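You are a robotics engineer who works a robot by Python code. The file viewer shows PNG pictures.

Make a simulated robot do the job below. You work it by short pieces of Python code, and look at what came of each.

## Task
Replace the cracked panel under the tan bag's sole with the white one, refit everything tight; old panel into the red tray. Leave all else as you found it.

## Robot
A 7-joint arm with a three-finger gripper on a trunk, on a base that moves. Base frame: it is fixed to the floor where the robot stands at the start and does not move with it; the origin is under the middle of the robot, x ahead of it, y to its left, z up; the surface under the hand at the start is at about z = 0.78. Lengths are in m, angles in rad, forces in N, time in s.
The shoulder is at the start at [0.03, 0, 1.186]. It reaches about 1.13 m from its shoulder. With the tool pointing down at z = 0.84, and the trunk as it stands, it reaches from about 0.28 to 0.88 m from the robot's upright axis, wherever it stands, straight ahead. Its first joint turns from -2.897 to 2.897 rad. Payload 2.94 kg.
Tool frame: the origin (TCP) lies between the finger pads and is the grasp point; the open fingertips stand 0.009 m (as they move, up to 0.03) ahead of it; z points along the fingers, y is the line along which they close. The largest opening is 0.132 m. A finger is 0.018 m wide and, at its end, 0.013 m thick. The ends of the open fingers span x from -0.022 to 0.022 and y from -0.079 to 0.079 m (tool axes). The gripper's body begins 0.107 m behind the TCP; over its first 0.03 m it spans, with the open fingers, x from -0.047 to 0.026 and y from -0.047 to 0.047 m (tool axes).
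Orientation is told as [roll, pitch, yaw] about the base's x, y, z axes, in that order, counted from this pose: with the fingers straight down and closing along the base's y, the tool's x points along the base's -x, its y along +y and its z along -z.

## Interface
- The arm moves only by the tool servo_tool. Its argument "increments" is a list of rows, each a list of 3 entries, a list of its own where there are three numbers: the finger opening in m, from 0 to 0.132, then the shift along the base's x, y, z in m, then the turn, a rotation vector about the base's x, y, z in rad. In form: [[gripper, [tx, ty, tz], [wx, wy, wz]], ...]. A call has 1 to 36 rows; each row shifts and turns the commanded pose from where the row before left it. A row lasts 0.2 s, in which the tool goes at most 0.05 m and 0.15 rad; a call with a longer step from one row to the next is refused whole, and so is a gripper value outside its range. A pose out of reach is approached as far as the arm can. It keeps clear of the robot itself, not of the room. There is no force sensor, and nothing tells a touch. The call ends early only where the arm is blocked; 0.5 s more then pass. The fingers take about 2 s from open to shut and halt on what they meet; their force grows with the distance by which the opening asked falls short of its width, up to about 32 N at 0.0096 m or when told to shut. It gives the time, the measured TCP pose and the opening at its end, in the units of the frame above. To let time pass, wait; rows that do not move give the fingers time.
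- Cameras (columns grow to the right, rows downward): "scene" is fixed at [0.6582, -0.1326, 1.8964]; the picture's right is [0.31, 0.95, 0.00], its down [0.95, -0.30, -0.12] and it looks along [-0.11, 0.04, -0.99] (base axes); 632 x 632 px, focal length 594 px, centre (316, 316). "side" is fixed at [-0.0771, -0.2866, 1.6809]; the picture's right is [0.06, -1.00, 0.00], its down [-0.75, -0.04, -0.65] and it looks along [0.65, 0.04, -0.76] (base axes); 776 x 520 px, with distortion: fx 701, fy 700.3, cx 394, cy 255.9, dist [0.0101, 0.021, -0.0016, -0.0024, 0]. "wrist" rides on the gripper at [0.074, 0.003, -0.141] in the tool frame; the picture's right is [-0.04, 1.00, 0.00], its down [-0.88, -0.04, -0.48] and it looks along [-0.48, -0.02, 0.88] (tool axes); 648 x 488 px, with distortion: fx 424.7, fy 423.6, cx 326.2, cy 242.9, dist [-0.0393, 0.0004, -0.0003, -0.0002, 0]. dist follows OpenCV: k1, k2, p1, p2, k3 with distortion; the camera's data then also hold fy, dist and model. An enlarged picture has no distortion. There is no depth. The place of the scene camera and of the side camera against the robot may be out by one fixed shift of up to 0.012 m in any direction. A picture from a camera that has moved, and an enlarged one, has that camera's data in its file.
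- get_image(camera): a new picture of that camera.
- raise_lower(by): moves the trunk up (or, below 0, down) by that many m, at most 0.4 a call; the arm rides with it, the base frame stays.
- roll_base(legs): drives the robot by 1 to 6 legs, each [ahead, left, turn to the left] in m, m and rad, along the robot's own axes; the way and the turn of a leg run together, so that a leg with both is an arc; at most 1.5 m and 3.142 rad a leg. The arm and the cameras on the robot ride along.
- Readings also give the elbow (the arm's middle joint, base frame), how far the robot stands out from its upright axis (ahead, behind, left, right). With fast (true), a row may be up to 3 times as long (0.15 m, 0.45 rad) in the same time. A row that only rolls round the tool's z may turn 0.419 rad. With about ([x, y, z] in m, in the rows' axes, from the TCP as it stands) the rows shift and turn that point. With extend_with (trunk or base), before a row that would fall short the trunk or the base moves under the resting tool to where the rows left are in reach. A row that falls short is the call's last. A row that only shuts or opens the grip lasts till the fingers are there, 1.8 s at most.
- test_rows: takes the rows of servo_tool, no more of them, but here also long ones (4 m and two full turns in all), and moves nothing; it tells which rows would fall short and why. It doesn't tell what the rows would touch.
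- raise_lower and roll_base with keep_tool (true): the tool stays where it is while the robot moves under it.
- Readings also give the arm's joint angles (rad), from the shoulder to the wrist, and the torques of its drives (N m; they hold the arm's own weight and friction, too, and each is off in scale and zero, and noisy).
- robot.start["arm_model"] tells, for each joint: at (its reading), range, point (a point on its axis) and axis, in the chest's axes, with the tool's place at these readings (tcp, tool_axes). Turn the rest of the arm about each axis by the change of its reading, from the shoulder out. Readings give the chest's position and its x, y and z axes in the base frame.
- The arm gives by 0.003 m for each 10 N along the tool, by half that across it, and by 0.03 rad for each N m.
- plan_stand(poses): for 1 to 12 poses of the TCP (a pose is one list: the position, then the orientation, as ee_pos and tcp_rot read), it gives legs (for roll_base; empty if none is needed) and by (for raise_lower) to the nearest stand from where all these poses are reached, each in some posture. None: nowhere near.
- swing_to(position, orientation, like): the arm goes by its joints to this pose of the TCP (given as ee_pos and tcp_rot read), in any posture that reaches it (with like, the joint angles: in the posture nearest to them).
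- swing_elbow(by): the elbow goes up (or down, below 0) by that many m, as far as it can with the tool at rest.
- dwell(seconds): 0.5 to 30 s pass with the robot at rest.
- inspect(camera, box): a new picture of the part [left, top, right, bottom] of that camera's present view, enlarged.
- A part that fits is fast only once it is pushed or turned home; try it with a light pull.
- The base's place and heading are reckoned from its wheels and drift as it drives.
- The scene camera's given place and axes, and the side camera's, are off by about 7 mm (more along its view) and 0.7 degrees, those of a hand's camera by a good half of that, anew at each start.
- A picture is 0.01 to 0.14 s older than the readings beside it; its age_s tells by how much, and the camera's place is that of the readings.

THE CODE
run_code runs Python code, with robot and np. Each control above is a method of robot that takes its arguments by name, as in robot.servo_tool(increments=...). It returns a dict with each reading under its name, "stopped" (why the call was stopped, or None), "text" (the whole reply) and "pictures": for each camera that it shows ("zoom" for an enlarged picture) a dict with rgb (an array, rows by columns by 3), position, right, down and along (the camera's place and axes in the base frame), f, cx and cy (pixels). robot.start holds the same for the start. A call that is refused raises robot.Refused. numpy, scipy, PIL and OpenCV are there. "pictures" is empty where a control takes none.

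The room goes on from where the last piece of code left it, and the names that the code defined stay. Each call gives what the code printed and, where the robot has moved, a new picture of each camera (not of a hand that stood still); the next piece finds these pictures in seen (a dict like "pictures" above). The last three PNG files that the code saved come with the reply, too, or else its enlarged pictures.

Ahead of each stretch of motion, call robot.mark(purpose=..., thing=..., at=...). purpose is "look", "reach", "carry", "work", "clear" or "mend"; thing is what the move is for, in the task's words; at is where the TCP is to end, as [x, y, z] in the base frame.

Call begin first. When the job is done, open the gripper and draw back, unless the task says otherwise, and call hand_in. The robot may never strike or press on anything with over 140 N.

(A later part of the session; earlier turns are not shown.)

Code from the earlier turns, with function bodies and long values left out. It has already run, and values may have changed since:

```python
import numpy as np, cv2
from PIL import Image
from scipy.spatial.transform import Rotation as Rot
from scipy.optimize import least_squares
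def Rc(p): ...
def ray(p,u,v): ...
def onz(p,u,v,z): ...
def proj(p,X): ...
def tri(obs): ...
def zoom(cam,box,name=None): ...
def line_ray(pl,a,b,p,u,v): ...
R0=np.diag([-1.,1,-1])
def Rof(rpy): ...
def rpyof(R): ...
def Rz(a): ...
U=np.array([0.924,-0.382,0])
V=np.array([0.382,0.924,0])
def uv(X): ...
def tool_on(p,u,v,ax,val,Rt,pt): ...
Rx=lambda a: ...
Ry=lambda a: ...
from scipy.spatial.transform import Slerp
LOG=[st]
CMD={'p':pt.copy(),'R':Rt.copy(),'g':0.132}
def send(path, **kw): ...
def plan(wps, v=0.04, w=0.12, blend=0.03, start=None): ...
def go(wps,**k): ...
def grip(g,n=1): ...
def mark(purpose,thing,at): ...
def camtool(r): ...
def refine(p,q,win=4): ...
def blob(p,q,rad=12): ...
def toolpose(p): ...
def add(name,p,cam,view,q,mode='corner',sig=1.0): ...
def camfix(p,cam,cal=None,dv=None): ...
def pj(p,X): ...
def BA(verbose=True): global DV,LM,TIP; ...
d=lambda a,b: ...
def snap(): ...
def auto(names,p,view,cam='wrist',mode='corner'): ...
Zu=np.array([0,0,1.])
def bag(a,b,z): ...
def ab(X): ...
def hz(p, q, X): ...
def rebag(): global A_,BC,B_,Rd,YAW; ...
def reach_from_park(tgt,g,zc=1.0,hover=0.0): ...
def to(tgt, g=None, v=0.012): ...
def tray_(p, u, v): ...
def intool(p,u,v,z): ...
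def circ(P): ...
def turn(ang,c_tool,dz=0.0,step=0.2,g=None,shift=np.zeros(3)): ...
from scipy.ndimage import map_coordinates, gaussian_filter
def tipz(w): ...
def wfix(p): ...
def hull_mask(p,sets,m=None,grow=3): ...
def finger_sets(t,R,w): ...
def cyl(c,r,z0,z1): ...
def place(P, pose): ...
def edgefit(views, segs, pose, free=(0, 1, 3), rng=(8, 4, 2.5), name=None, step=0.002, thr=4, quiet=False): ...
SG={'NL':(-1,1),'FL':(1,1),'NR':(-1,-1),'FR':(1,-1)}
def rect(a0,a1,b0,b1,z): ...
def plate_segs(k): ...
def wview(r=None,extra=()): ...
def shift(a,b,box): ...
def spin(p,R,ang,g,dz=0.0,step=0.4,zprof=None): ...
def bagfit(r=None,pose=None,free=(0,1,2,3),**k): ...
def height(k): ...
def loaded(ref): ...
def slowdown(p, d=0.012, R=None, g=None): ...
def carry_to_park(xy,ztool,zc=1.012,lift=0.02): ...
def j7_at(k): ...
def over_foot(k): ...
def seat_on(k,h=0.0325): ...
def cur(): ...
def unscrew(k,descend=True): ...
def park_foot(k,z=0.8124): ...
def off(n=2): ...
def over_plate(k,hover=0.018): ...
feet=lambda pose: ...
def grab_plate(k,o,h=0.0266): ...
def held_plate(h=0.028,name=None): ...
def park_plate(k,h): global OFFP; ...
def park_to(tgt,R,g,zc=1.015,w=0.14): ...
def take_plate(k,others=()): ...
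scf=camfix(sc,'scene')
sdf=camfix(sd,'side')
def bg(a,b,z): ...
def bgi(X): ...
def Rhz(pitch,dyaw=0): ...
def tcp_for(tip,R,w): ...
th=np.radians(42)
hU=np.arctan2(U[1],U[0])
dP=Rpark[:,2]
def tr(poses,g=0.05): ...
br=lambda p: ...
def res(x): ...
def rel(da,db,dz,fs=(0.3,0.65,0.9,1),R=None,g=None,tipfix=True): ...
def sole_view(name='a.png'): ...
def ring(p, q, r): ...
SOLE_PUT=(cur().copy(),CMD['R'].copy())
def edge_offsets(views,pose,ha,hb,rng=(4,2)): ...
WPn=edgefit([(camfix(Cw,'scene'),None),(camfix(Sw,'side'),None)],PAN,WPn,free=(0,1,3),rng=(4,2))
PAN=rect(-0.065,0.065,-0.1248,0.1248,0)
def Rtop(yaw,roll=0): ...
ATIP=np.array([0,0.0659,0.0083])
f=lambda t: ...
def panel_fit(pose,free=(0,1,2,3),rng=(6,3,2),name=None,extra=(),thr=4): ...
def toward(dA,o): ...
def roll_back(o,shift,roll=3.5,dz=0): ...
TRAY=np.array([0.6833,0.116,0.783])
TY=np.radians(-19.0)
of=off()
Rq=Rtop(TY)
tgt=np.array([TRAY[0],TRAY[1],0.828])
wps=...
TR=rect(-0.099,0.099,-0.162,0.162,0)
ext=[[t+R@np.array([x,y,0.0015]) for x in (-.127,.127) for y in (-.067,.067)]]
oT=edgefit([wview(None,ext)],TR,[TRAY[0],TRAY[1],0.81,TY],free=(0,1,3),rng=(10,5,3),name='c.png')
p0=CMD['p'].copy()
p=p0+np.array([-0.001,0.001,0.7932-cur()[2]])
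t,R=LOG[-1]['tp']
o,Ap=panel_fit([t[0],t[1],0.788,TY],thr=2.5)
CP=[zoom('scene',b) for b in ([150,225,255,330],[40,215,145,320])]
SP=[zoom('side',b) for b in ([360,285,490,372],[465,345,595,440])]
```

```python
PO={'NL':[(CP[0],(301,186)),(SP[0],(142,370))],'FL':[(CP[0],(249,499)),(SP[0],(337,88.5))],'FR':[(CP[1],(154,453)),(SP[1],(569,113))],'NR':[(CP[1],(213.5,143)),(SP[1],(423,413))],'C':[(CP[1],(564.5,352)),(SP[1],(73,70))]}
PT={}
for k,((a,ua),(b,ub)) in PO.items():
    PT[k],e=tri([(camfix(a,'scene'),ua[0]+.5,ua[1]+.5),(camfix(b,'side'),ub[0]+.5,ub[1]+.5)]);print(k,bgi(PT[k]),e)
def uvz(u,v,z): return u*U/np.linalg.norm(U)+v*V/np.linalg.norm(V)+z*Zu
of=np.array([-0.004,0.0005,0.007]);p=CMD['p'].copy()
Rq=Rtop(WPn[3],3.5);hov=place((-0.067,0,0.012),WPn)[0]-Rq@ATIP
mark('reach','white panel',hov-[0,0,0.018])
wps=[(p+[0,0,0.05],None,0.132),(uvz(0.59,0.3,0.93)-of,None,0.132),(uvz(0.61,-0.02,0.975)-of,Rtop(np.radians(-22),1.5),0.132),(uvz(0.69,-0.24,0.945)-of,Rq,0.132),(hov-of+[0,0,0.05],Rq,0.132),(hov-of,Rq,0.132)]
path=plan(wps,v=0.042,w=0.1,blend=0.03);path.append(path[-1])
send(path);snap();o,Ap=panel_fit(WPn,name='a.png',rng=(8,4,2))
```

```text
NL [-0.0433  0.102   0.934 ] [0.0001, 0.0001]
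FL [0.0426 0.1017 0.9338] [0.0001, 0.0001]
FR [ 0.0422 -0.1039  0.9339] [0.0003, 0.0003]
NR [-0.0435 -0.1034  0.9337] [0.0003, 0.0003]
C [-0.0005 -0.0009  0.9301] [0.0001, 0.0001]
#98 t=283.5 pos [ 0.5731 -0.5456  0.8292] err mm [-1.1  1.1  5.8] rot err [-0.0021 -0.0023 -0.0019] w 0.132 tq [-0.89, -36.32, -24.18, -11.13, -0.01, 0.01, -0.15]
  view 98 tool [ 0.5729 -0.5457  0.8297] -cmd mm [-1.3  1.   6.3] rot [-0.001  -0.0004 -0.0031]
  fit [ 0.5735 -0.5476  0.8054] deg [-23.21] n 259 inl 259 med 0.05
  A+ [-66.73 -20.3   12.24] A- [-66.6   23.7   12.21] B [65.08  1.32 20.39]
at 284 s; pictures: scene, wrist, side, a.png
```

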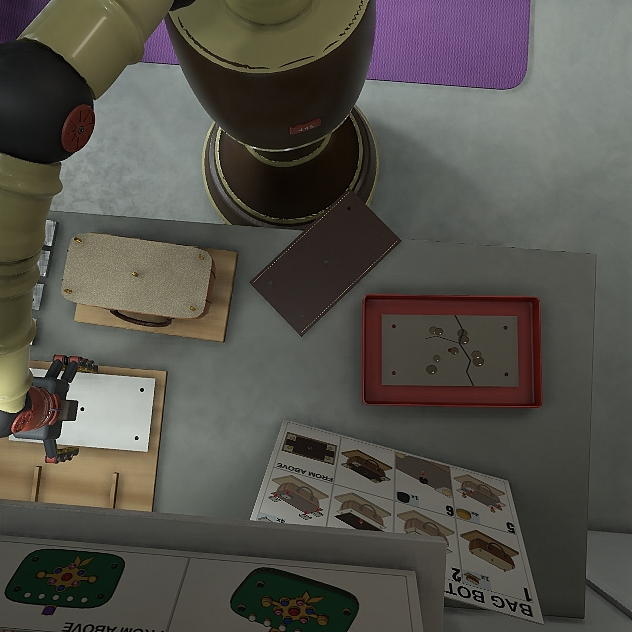

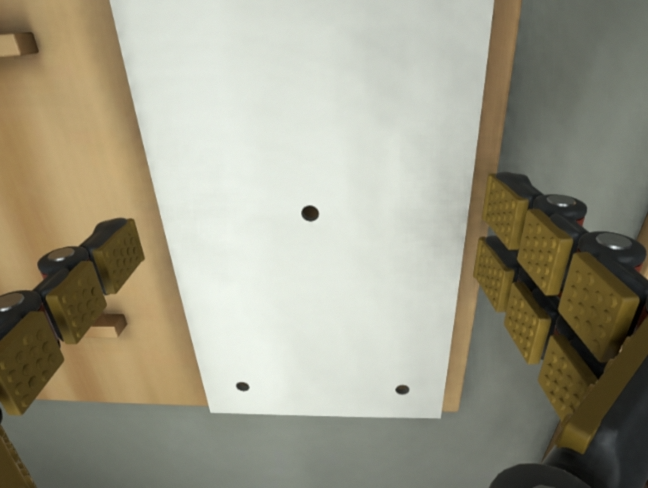

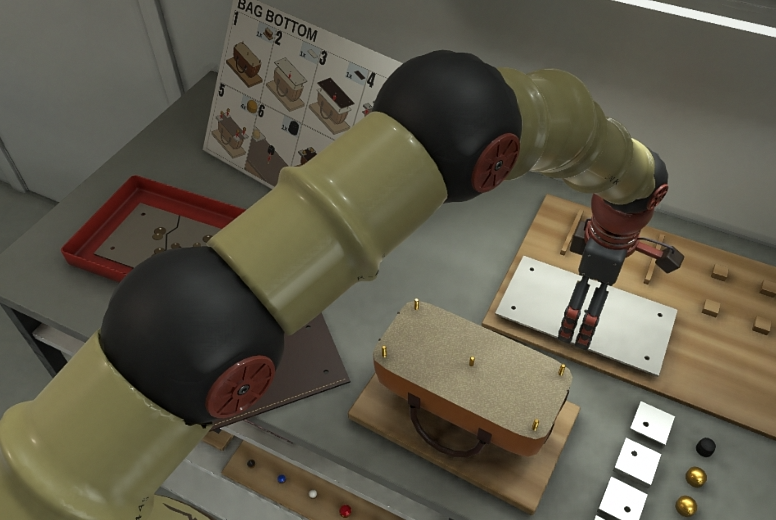

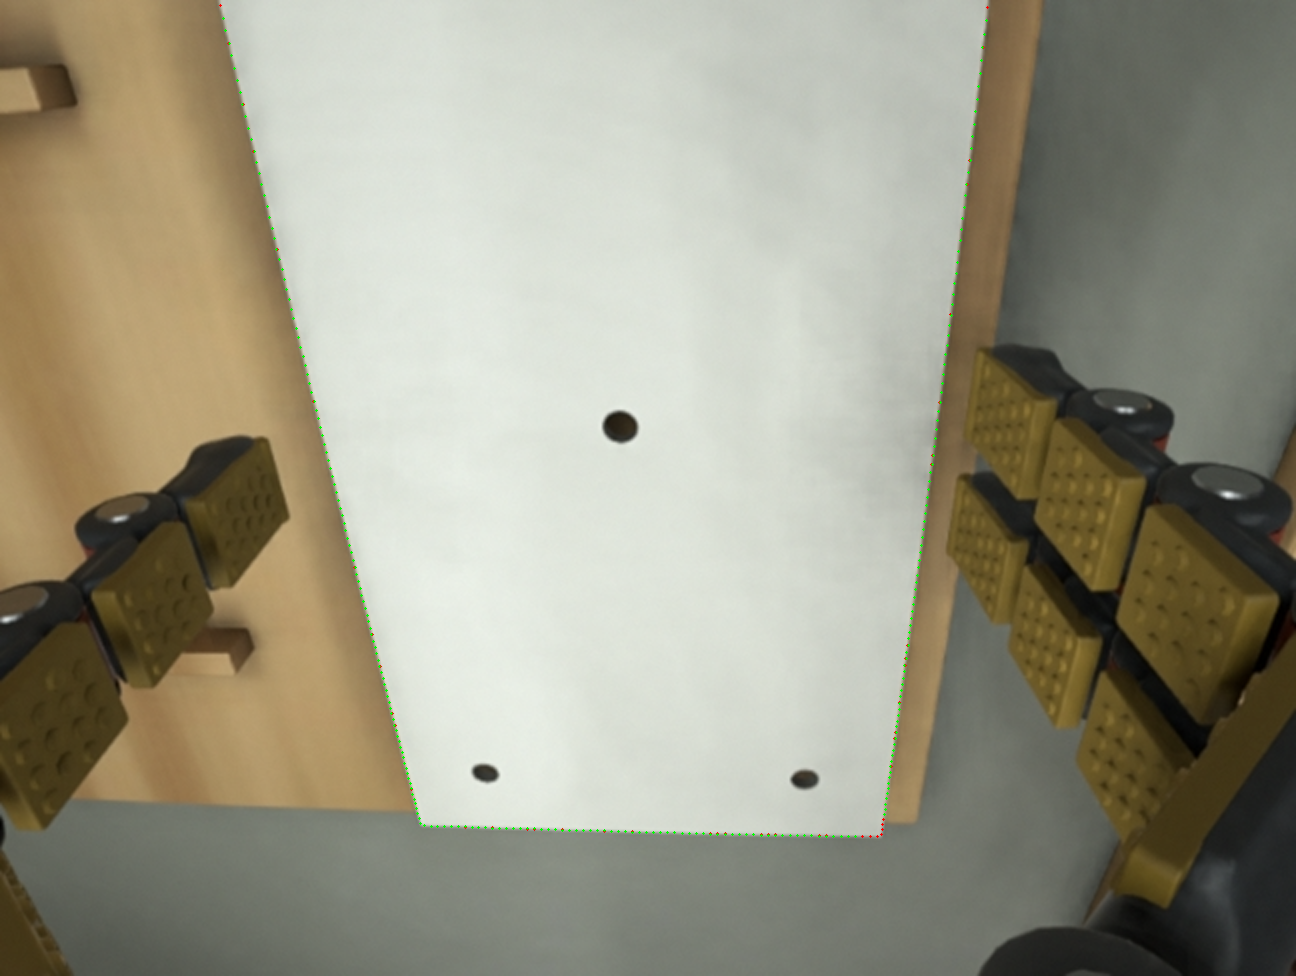

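```python
p0=CMD['p'].copy();Rq=CMD['R']
dyaw=o[3]+np.pi/2-rpyof(LOG[-1]['tp'][1])[2];print('dyaw',np.degrees(dyaw))
R1=Rz(dyaw*0.7)@Rq
p1=p0+toward([-0.0672-Ap[0],-Ap[1],-0.0052-Ap[2]],o);p2=p1+toward([0.0022,0,0],o)
path=[(p0+(p1-p0)*np.array([min(1,2*f),min(1,2*f),f]),R1,0.132) for f in (0.25,0.55,0.85,1)]+[(p2,R1,0.132)]
send(path);snap();o,Ap=panel_fit(o)
assert Ap[2]<-0.003 and Ap[0]>-0.0675
send(roll_back(o,max(0.0004,-0.0650-Ap[0]),dz=-0.0058-Ap[2]));snap();o,Ap=panel_fit(o)
Fa=zoom('wrist',[440,130,580,300]);Fb=zoom('wrist',[50,150,190,320]);Image.fromarray(np.hstack([Fb['rgb'],Fa['rgb']])).save('a.png')
```

```text
dyaw 0.1650992874370311
#99 t=285.1 pos [ 0.5719 -0.5491  0.812 ] err mm [-3.2 -0.2  6. ] rot err [-0.0002 -0.0031 -0.0039] w 0.132 tq [-0.34, -36.81, -23.96, -10.86, 0.08, -0.07, -0.23]
  view 99 tool [ 0.5715 -0.548   0.812 ] -cmd mm [-3.6  0.9  6.1] rot [-0.      0.0001 -0.0038]
  fit [ 0.5726 -0.5481  0.8048] deg [-23.14] n 211 inl 211 med 0.05
  A+ [-66.5  -22.18  -4.82] A- [-66.38  21.82  -4.82] B [65.32 -0.55  3.22]
final rpy [-0.     -0.0001  1.1679]
#100 t=286.5 pos [ 0.5743 -0.55    0.8077] err mm [-2.7 -0.2  6.7] rot err [-0.0003  0.0045  0.0021] w 0.132 tq [-1.06, -37.26, -24.92, -11.56, -0.11, 0.18, -0.13]
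  view 100 tool [ 0.5741 -0.5492  0.8082] -cmd mm [-2.8  0.6  7.2] rot [0.0002 0.0049 0.0021]
  fit [ 0.5736 -0.5481  0.8048] deg [-23.29] n 200 inl 200 med 0.06
  A+ [-65.03 -23.17  -4.31] A- [-65.28  20.83  -4.38] B [66.84 -0.42 -4.95]
at 287 s; pictures: scene, wrist, side, a.png
```

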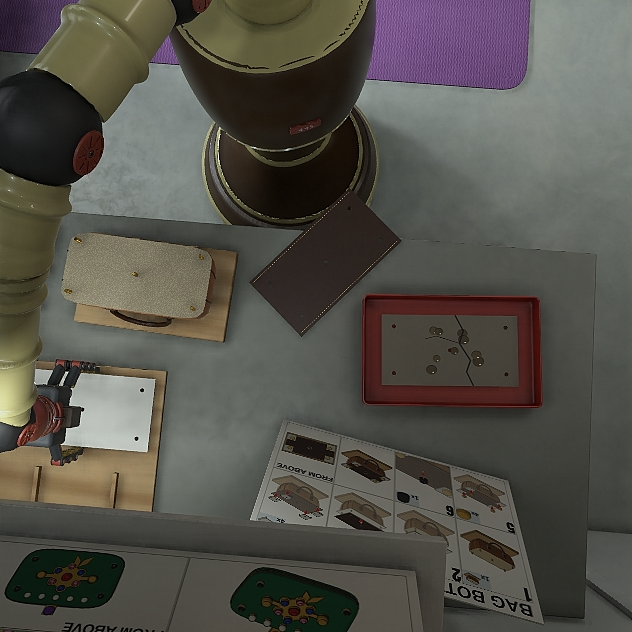

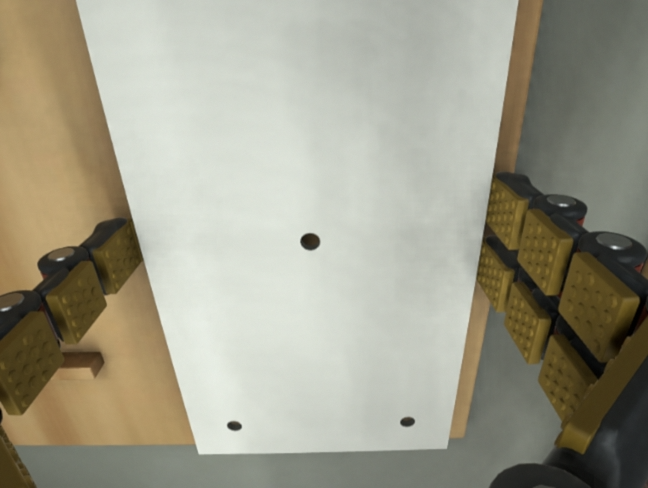

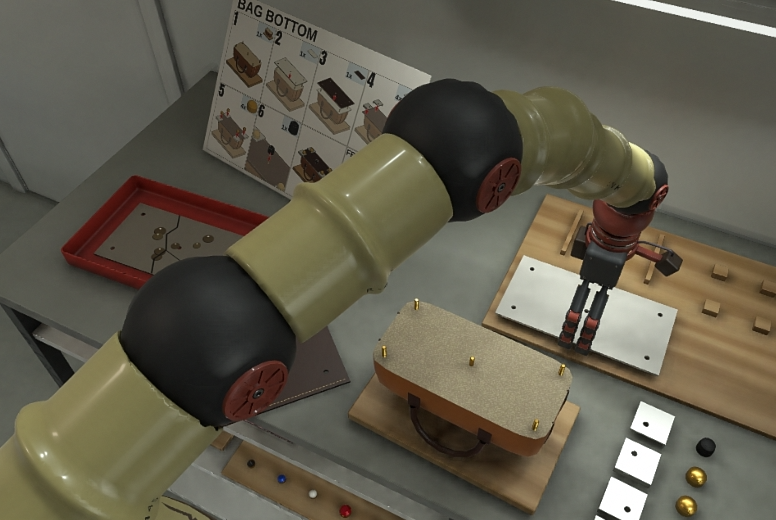

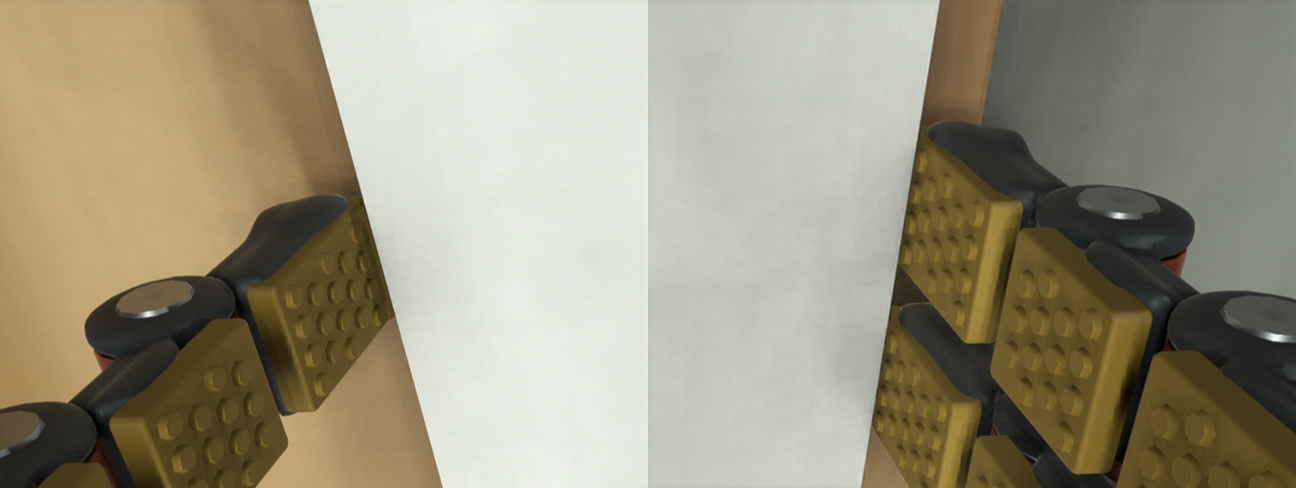

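```python
p=CMD['p']+toward([-0.0006,0,-0.003],o);send([(p,CMD['R'],0.132),(p,CMD['R'],0.132)]);grip(0.120);snap();o,Ap=panel_fit(o)
assert 0.128<LOG[-1]['gripper_width']<0.131
PC0=np.mean([PT[k] for k in SG],0);e=PT['NL']+PT['FL']-PT['NR']-PT['FR'];PY=np.arctan2(e[1],e[0])-np.pi/2;print(PC0,np.degrees(PY))
mark('carry','white panel',[PC0[0],PC0[1],0.92])
send([(p+[0,0,0.02*f],CMD['R'],0.120) for f in (0.2,0.55,1)]);snap();o,Ap=panel_fit(o+[0,0,0.02,0])
t,R=LOG[-1]['tp'];assert Ap[2]<-0.004
d_=o[:3]-t;dy=PY-o[3];Rq=Rz(dy)@Rtop(rpyof(CMD['R'])[2]-np.pi/2)
tgt=np.array([PC0[0],PC0[1],0.948])-Rz(dy)@d_
of=np.array([-0.0038,0.001,0.007]);p=CMD['p'].copy()
wps=[(uvz(0.73,-0.285,0.87)-of,None,0.12),(uvz(0.68,-0.265,0.965)-of,None,0.12),(tgt-of+[0.015,-0.015,0.025],Rq,0.12),(tgt-of,Rq,0.12)]
path=plan(wps,v=0.03,w=0.1,blend=0.02);path.append(path[-1])
send(path);snap();o,Ap=panel_fit([*tgt[:2],0.948,PY],name='a.png')
Cq=zoom('scene',[30,190,240,400],'b.png');Sq=zoom('side',[345,265,615,465],'c.png')
```

```text
#101 t=287.8 pos [ 0.5736 -0.5484  0.8046] err mm [-2.8  1.1  6.6] rot err [-0.0011  0.0026  0.0021] w 0.132 tq [-0.69, -36.85, -24.7, -11.2, -0.04, 0.24, -0.16]
#102 t=288.7 pos [ 0.5732 -0.5485  0.8047] err mm [-3.2  1.   6.7] rot err [-0.0003  0.0045  0.0021] w 0.1296 tq [-0.06, -36.68, -23.59, -10.55, 0.05, -0.1, -0.19]
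  view 102 tool [ 0.5732 -0.5493  0.8066] -cmd mm [-3.2  0.2  8.6] rot [-0.001   0.0035  0.0022]
  fit [ 0.5735 -0.5488  0.8055] deg [-23.22] n 194 inl 194 med 0.05
  A+ [-64.75 -22.87  -7.92] A- [-64.95  21.13  -8.02] B [64.75 -0.27 -8.34]
[ 0.3978 -0.3589  0.9338] -26.53111959407099
#103 t=289.9 pos [ 0.5725 -0.5501  0.8237] err mm [-3.9 -0.6  5.7] rot err [0.0019 0.0046 0.0021] w 0.1296 tq [-1.07, -38.55, -25.48, -11.68, 0.09, 0.06, -0.2]
  view 103 tool [ 0.5719 -0.55    0.8239] -cmd mm [-4.5 -0.5  5.9] rot [0.0025 0.0059 0.0004]
  fit [ 0.5722 -0.5491  0.8226] deg [-23.37] n 194 inl 194 med 0.12
  A+ [-64.65 -23.31  -7.64] A- [-64.89  20.69  -7.64] B [64.83 -0.62 -8.47]
#104 t=293.3 pos [ 0.3967 -0.3613  0.9494] err mm [-4.6 -0.5  7.1] rot err [0.0004 0.0054 0.0013] w 0.1296 tq [-0.6, -22.82, -19.76, -9.04, -0.01, 0.22, -0.18]
  view 104 tool [ 0.3958 -0.3606  0.9507] -cmd mm [-5.4  0.2  8.4] rot [0.0009 0.0046 0.0009]
  fit [ 0.3961 -0.36    0.9495] deg [-26.47] n 194 inl 194 med 0.07
  A+ [-64.71 -23.01  -7.82] A- [-64.92  20.99  -7.88] B [64.78 -0.4  -8.43]
at 293 s; pictures: scene, wrist, side, a.png, b.png, c.png
```

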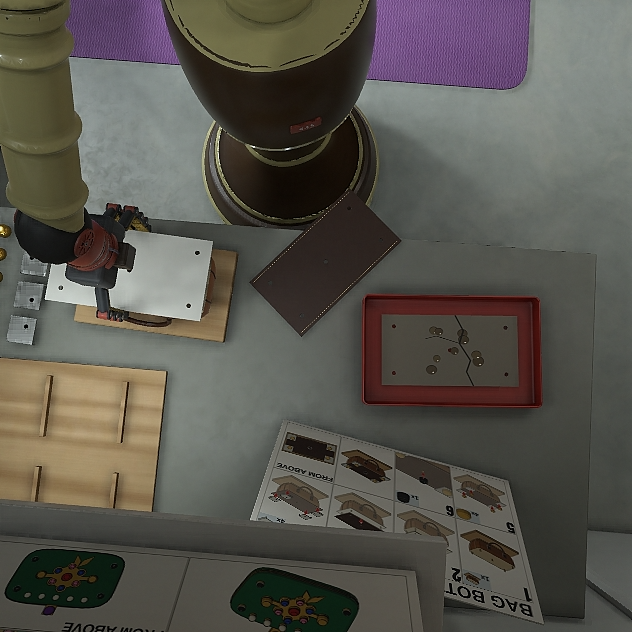

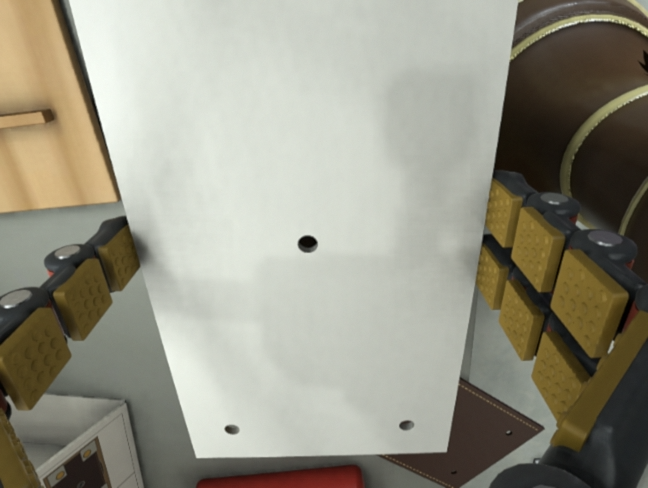

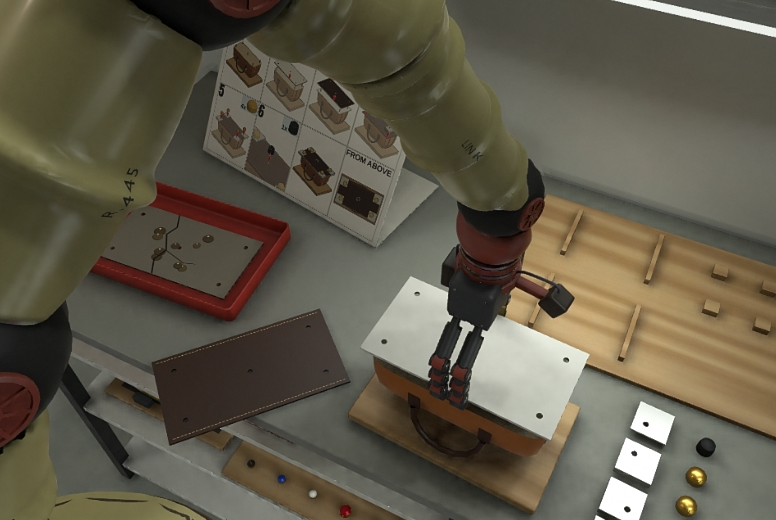

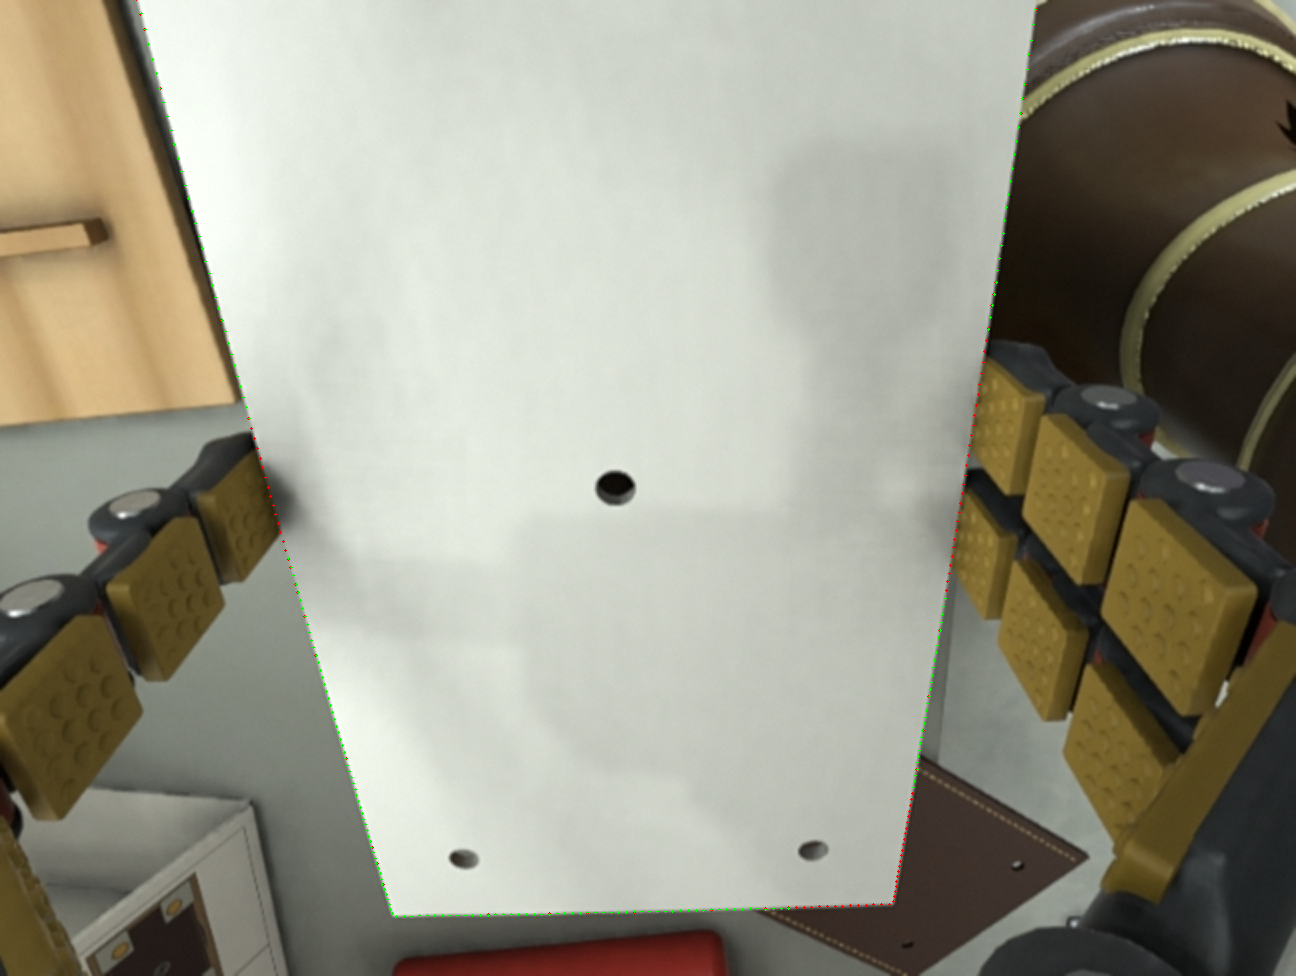

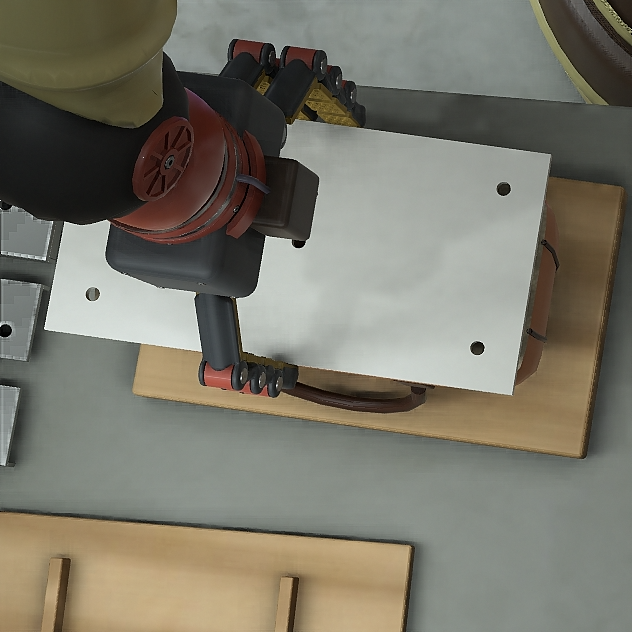

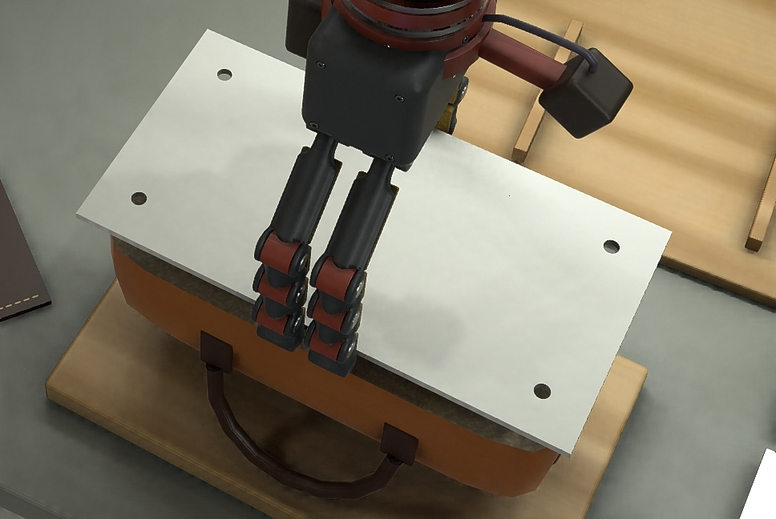

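```python
HOLES={'NL':(-0.043,0.1028),'FL':(0.043,0.1028),'FR':(0.043,-0.1028),'NR':(-0.043,-0.1028)}
def ring2(p,q,ax):
    # ax: 2x2 matrix mapping the unit circle to the expected ellipse
    g=gaussian_filter(p['rgb'].astype(float),(1,1,0));c=np.array(q,float)-0.5
    # coarse search for the best ring response
    an=np.linspace(0,2*np.pi,32,endpoint=False);E=np.c_[np.cos(an),np.sin(an)]@ax.T
    best=None;dx=np.arange(-16,16.1,1);GX,GY=np.meshgrid(dx,dx);Cc=c+np.c_[GX.ravel(),GY.ravel()]
    smp=lambda P:np.stack([map_coordinates(g[...,k],[P[...,1],P[...,0]],order=1) for k in range(3)],-1)
    sc_=np.sqrt(np.linalg.norm(smp(Cc[:,None]+E*1.14)-smp(Cc[:,None]+E*0.86),axis=2)).mean(1);c=Cc[np.argmax(sc_)]
    s=np.arange(0.75,1.25,0.01)
    for it in range(2):
        pr=smp(c+E[:,None]*s[None,:,None]);gr=np.linalg.norm(pr[:,8:]-pr[:,:-8],axis=2);j=np.argmax(gr,1)+4
        P=c+E*s[j][:,None];Ai=np.linalg.inv(ax)
        r=least_squares(lambda x:np.linalg.norm((P-x[:2])@Ai.T,axis=1)-x[2],[*c,1],loss='cauchy',f_scale=0.03);c=r.x[:2]
    return c+0.5,float(np.median(abs(r.fun))),r.x[2]
def sheet_pose(pose,use,name=None):
    pose=np.array(list(pose)+[0,0][:6-len(pose)],float);obs=[];tiles=[]
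    for cam,base in (('scene',scf),('side',sdf)):
        for k in use[cam]:
            X=place((*HOLES[k],0),pose)[0];u=pj(base,X)[0];hw=(52,52) if cam=='scene' else (64,43)
            x0=int(np.clip(u[0]-hw[0],0,base['rgb'].shape[1]-2*hw[0]));y0=int(np.clip(u[1]-hw[1],0,base['rgb'].shape[0]-2*hw[1]))
            z=camfix(zoom(cam,[x0,y0,x0+2*hw[0],y0+2*hw[1]]),cam);c=pj(z,X)[0]
            ax=np.c_[pj(z,X+[0.0038,0,0])[0]-c,pj(z,X+[0,0.0038,0])[0]-c]
            c,e,rr=ring2(z,c,ax);obs.append((z,k,c,e,rr))
            im=np.ascontiguousarray(cv2.copyMakeBorder(z['rgb'],50,50,50,50,0)[int(c[1])+10:int(c[1])+90,int(c[0])+10:int(c[0])+90]);im=cv2.resize(im,None,fx=3,fy=3,interpolation=cv2.INTER_CUBIC)
            for a in np.linspace(0,6.28,24): v=(np.array([40,40])+c-np.floor(c)+ax@[np.cos(a),np.sin(a)])*3;cv2.circle(im,(int(v[0]),int(v[1])),1,(0,255,0),-1)
            tiles.append(im)
    f=lambda x:np.concatenate([pj(z,place((*HOLES[k],0),x))[0]-c for z,k,c,e,rr in obs])
    s=least_squares(f,pose,x_scale=1e-3,loss='soft_l1');x=s.x
    print('  sheet',np.round(x[:3],4),'deg',np.round(np.degrees(x[3:]),2),'res px',np.round(s.fun,1),'r',[round(o_[4],2) for o_ in obs])
    err={k:Rz(-PY)@(place((*HOLES[k],0),x)[0]-PT[k]) for k in HOLES}
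    print('  hole-pin mm (a,b,z)',{k:np.round(v*1e3,1).tolist() for k,v in err.items()})
    if name: Image.fromarray(np.hstack(tiles)).save(name)
    return x,err
USE={'scene':['NL','FL','FR'],'side':['NL','FL','FR','NR']}
x,err=sheet_pose(o,USE,'z.png')
```

```text
sheet [ 0.3956 -0.3594  0.9499] deg [-26.56  -0.09   0.06] res px [ 1.  -0.1  0.9 -0.1  1.2 -0.5 -0.3 -0.2  0.6 -0.2  1.5 -0.1  0.9  0.2] r [np.float64(0.99), np.float64(0.99), np.float64(1.0), np.float64(0.99), np.float64(0.99), np.float64(0.99), np.float64(0.99)]
  hole-pin mm (a,b,z) {'NL': [-1.7, -1.4, 15.8], 'FL': [-1.6, -1.3, 15.8], 'FR': [-1.6, -1.3, 16.1], 'NR': [-1.9, -1.6, 16.3]}
at 293 s; pictures: z.png
```

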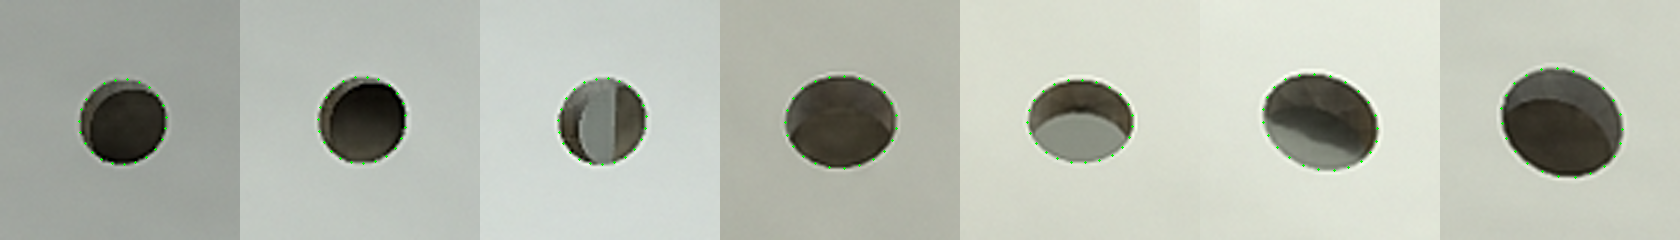

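```python
def mean_err(err): return np.mean(list(err.values()),0)
def step(dvec,fs=(0.4,0.8,1,1),R=None,g=None,lead=1.0):
    p0=CMD['p'].copy();R0_=CMD['R'];R1=R0_ if R is None else R;g=CMD['g'] if g is None else g
    sl=Slerp([0,1],Rot.from_matrix([R0_,R1]))
    return [(p0+np.array(dvec)*[min(1,lead*f),min(1,lead*f),f],sl(min(1,lead*f)).as_matrix(),g) for f in fs]
m=mean_err(err)
dv=Rz(PY)@np.array([-m[0],-m[1],0.0062-m[2]])
send(step(dv,lead=1.5));x,err=sheet_pose(x+np.r_[dv,0,0,0],USE,'z.png')
```

```text
#105 t=294.1 pos [ 0.3991 -0.3603  0.9396] err mm [-4.3  0.   7.2] rot err [-0.0009  0.0004  0.0013] w 0.1296 tq [-0.6, -23.59, -18.83, -8.66, 0.04, 0.14, -0.22]
  sheet [ 0.3977 -0.3579  0.9395] deg [-26.53   0.03  -0.28] res px [ 0.7 -0.   0.7 -0.1  1.1 -0.5 -0.3 -0.1  0.4 -0.2  1.2 -0.   0.8  0.1] r [np.float64(0.99), np.float64(0.98), np.float64(0.99), np.float64(0.99), np.float64(0.99), np.float64(0.99), np.float64(0.99)]
  hole-pin mm (a,b,z) {'NL': [-0.6, 0.8, 5.4], 'FL': [-0.6, 1.0, 5.9], 'FR': [-0.5, 1.0, 5.8], 'NR': [-0.7, 0.6, 5.5]}
at 294 s; pictures: scene, wrist, side, z.png
```

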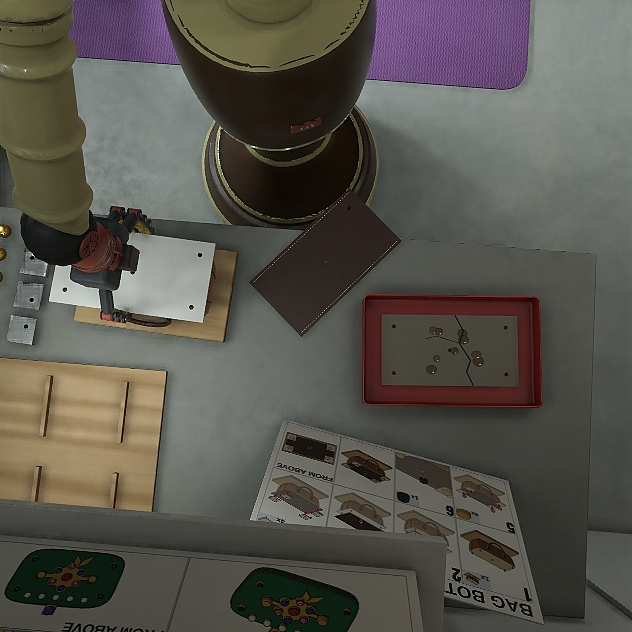

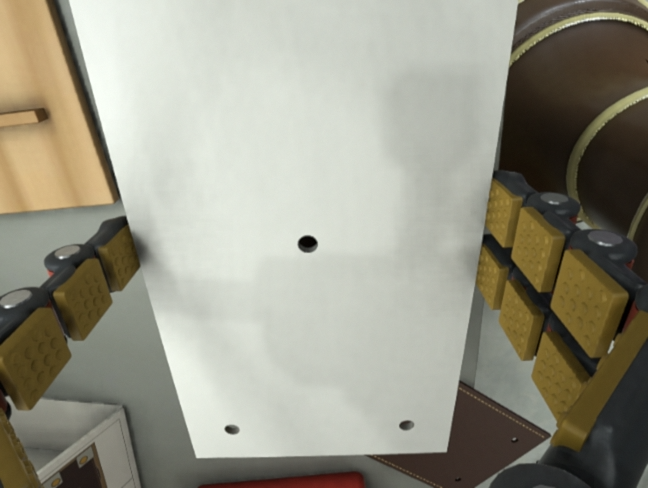

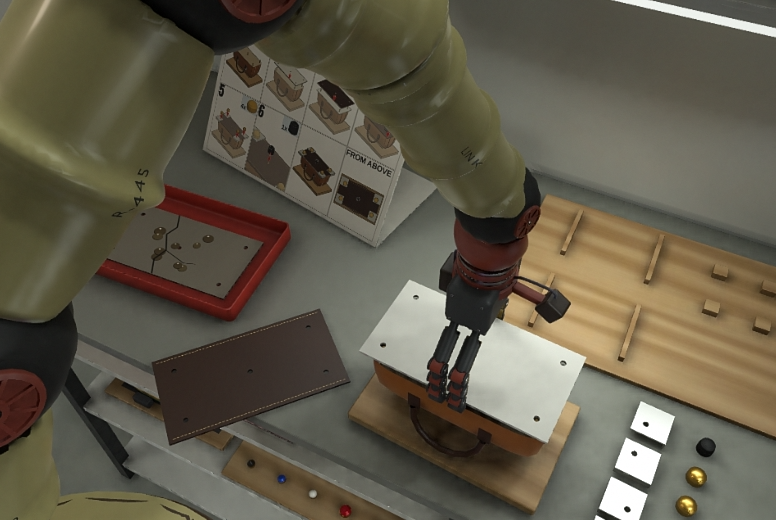

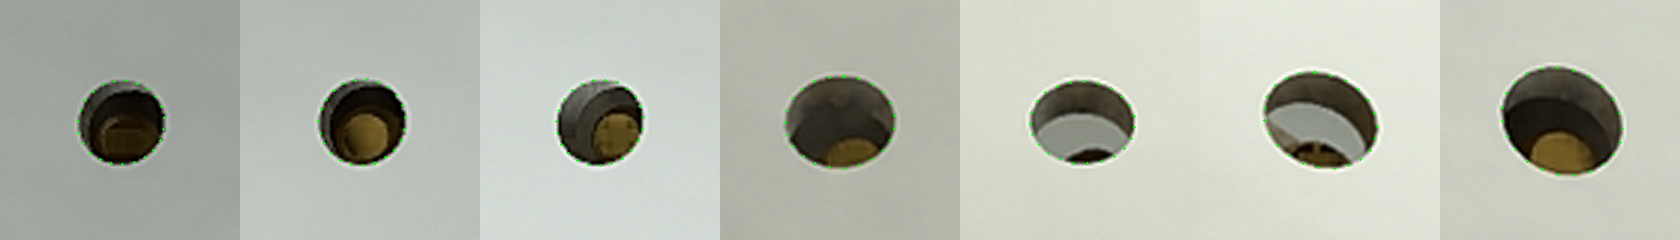

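```python
m=mean_err(err)
dv=Rz(PY)@np.array([-0.8*m[0],-0.8*m[1],-0.0075])
send(step(dv,fs=(0.1,0.35,0.65,1),lead=10));x,err=sheet_pose(x+np.r_[dv,0,0,0],USE,'z.png')
zoom('side',[345,265,615,465],'c.png');
```

```text
#106 t=295.3 pos [ 0.3986 -0.3612  0.9316] err mm [-4.9 -0.1  6.7] rot err [-0.0009  0.0004  0.0013] w 0.1296 tq [-0.33, -23.15, -19.2, -8.69, 0.09, 0.13, -0.25]
  sheet [ 0.3979 -0.3591  0.9316] deg [-26.57   0.01  -0.3 ] res px [ 0.6 -0.   0.7 -0.1  1.  -0.4 -0.2 -0.1  0.4 -0.2  1.2 -0.   0.7  0.1] r [np.float64(1.0), np.float64(1.0), np.float64(0.99), np.float64(1.0), np.float64(0.99), np.float64(0.99), np.float64(1.0)]
  hole-pin mm (a,b,z) {'NL': [0.2, -0.2, -2.6], 'FL': [0.2, -0.0, -2.0], 'FR': [0.2, -0.0, -2.1], 'NR': [-0.1, -0.4, -2.4]}
at 295 s; pictures: scene, wrist, side, z.png, c.png
```

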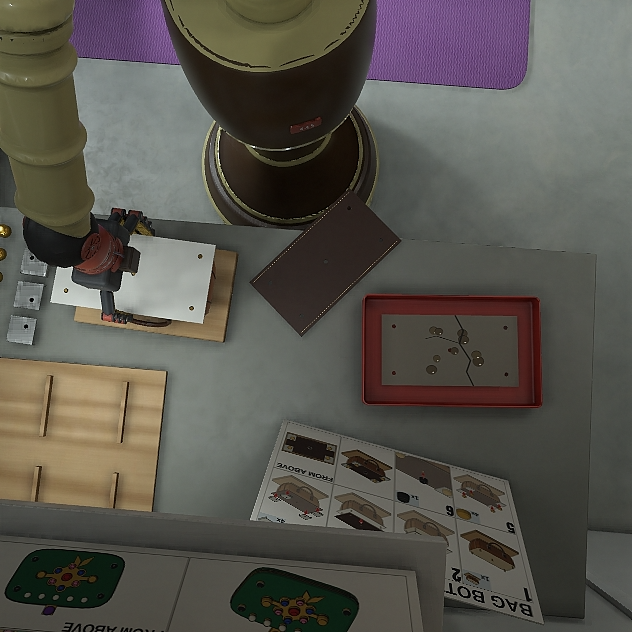

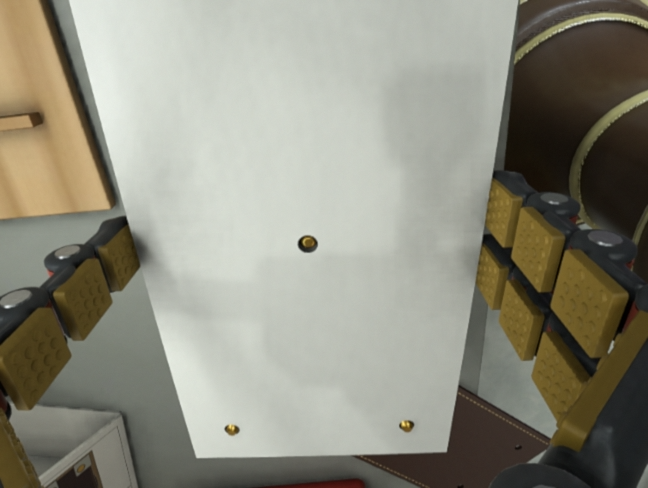

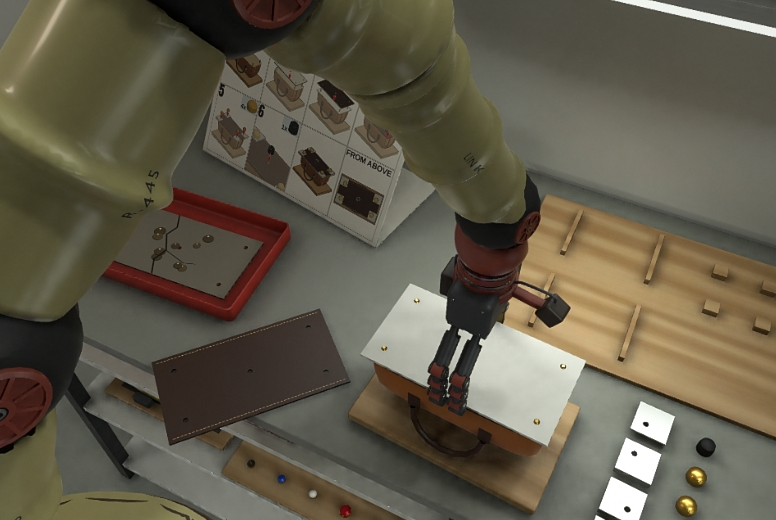

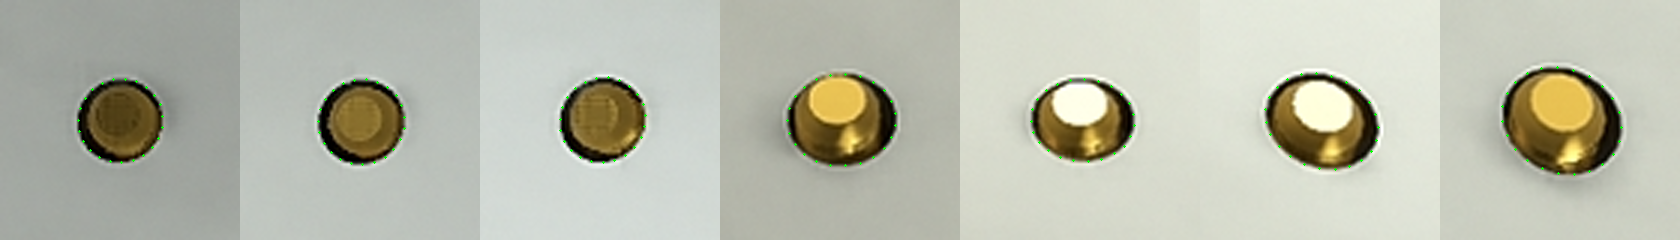

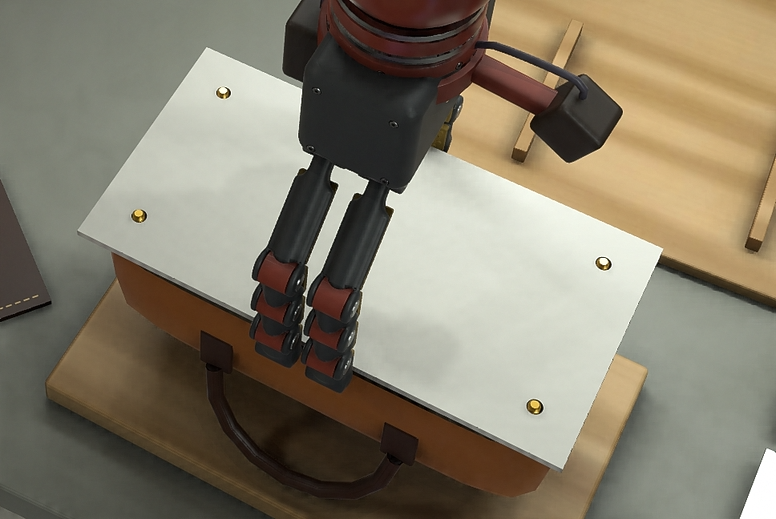

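```python
send(step([0,0,-0.0138],fs=(0.25,0.55,0.8,0.95,1)))
mark('clear','white panel',CMD['p']+[0,0,0.05])
grip(0.132,2);snap();o,Ap=panel_fit([x[0],x[1],0.918,PY])
send(step(toward([-(Ap[0]+0.0660),0,0.016],o),fs=(0.15,0.4,0.7,1),lead=10));snap();o,Ap=panel_fit([x[0],x[1],0.918,PY])
Sq=zoom('side',[345,265,615,465],'c.png');Cq=zoom('scene',[30,190,240,400],'b.png')
edgefit([(camfix(Sq,'side'),None),(camfix(Cq,'scene'),None)],PAN,[*x[:2],0.918,PY,0,0],free=(0,1,2,3,4,5),rng=(4,2));
```

```text
#107 t=296.8 pos [ 0.3997 -0.3609  0.9188] err mm [-3.8  0.2  7.7] rot err [ 0.0009  0.0018 -0.0017] w 0.1296 tq [0.09, -22.53, -18.79, -8.1, -0.13, -0.21, -0.25]
#108 t=297.6 pos [ 0.3986 -0.361   0.9185] err mm [-4.9  0.1  7.4] rot err [ 0.0013  0.0049 -0.0017] w 0.132 tq [-0.46, -23.56, -18.93, -7.69, 0.09, 0.16, -0.23]
  view 108 tool [ 0.3999 -0.3604  0.9186] -cmd mm [-3.6  0.8  7.5] rot [ 0.0019  0.0038 -0.0019]
  fit [ 0.3998 -0.3599  0.9184] deg [-26.68] n 193 inl 193 med 0.08
  A+ [-65.6  -22.75  -7.59] A- [-65.85  21.25  -7.59] B [66.27 -0.01 -8.15]
#109 t=298.8 pos [ 0.3983 -0.3605  0.934 ] err mm [-5.   0.5  6.9] rot err [ 0.0013  0.0049 -0.0017] w 0.132 tq [-0.78, -22.64, -18.22, -8.76, 0.06, 0.21, -0.23]
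  view 109 tool [ 0.3991 -0.3596  0.9343] -cmd mm [-4.2  1.4  7.1] rot [ 0.0024  0.0059 -0.0023]
  fit [ 0.3993 -0.3594  0.9183] deg [-26.69] n 251 inl 251 med 0.08
  A+ [-65.95 -22.64   8.4 ] A- [-66.19  21.36   8.38] B [65.92  0.09  7.55]
  fit [ 0.3985 -0.3594  0.9187] deg [-26.64  -0.01   0.17] n 600 inl 544 med 0.14
at 299 s; pictures: scene, wrist, side, c.png, b.png
```

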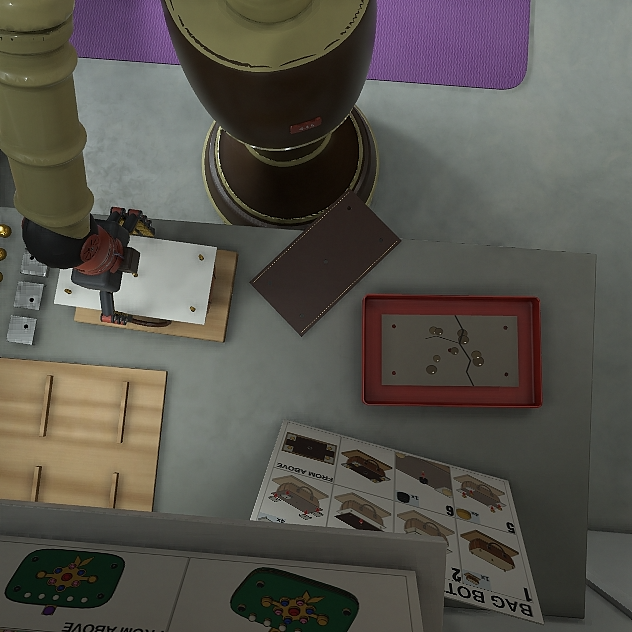

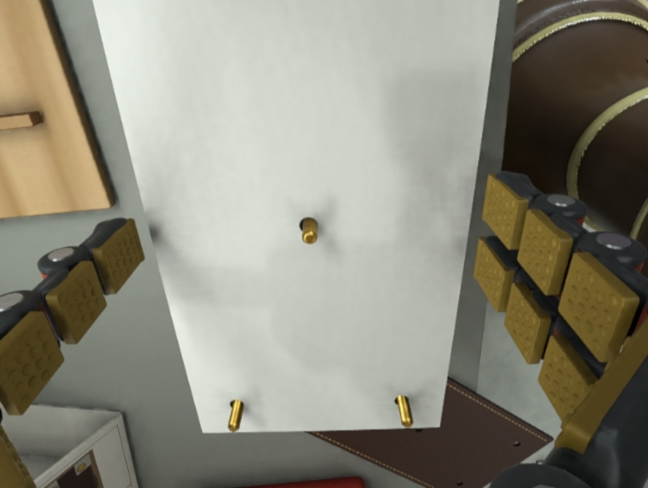

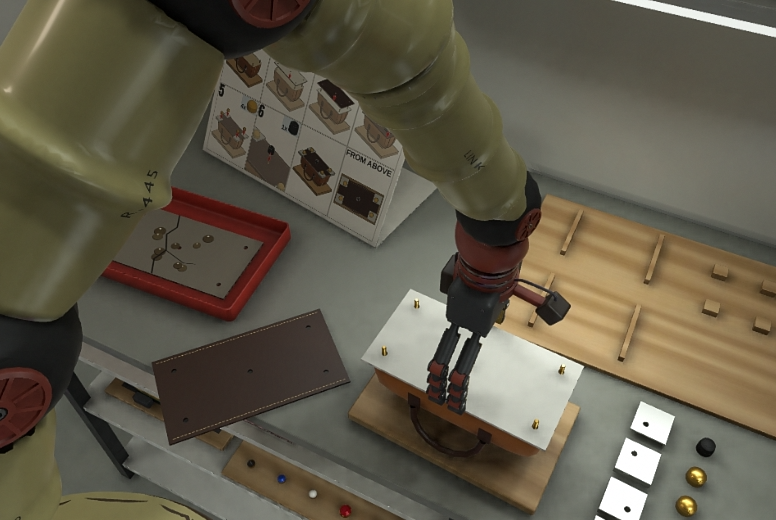

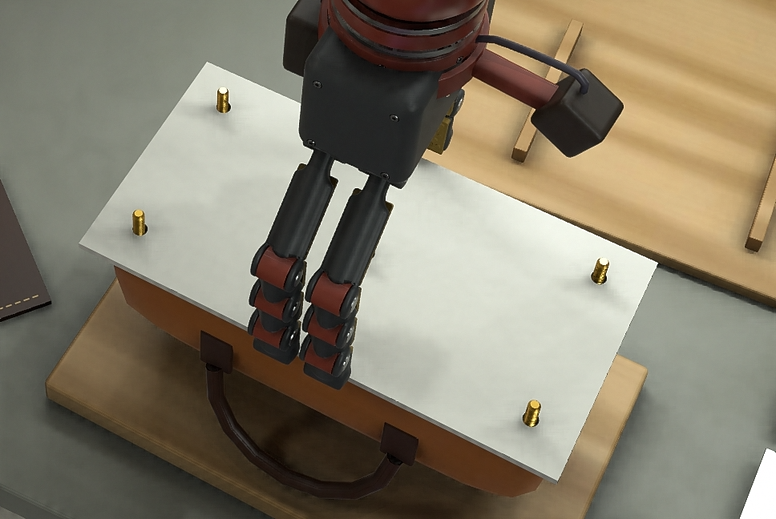

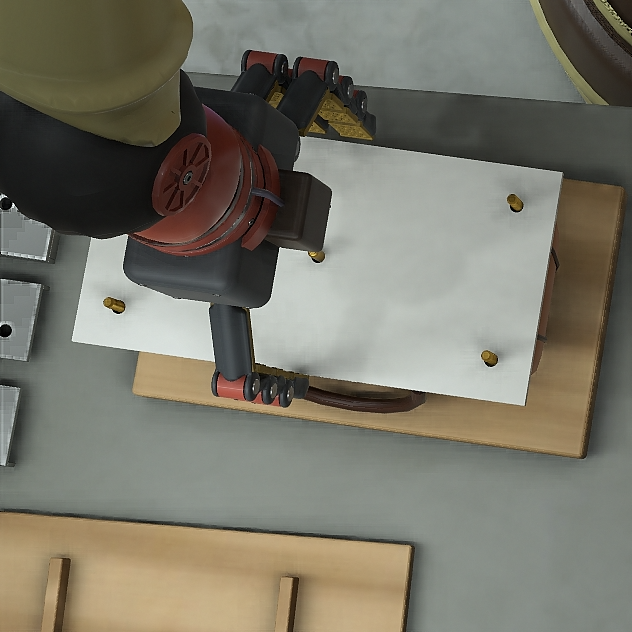

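```python
of=np.array([-0.0034,0.0013,0.007]);p=CMD['p'].copy()
Rk=Rz(hU-th+np.pi/2)@Rx(-np.pi/2)@R0;G=SOLE_PUT[0].copy();G[2]=0.7820
Rs=Slerp([0,1],Rot.from_matrix([Rk,CMD['R']]));f=lambda t:Rs(t).as_matrix()
mark('reach',"bag's sole",G)
wps=[(p+[0,0,0.05],None,0.125),(np.array([0.42,-0.16,1.02])-of,f(0.85),0.09),(np.array([0.39,0.07,0.95])-of,f(0.3),0.05),(G-of-0.06*dP+[0,0,0.06],Rk,0.024),(G-of-0.058*dP,Rk,0.024),(G-of-0.035*dP,Rk,0.024)]
path=plan(wps,v=0.04,w=0.12,blend=0.02);path.append(path[-1]);send(path);snap()
Wk=zoom('wrist',[240,0,420,135]);Wk2=zoom('wrist',[240,130,420,265]);Image.fromarray(np.hstack([br(Wk),br(Wk2)])).save('a.png')
C110=zoom('scene',[330,150,440,260],'b.png')
print(Rk.T@(cur()-G))
```

```text
#110 t=304.0 pos [0.3762 0.11   0.7813] err mm [-5.9  1.4  6.3] rot err [-0.0015  0.0026  0.0013] w 0.0245 tq [-0.15, -21.33, -11.16, -2.59, -0.36, 2.38, -0.29]
  view 110 tool [0.3746 0.1105 0.7824] -cmd mm [-7.5  1.9  7.4] rot [-0.0005  0.0015  0.0032]
[ 0.0035 -0.0004 -0.0373]
at 304 s; pictures: scene, wrist, side, a.png, b.png
```

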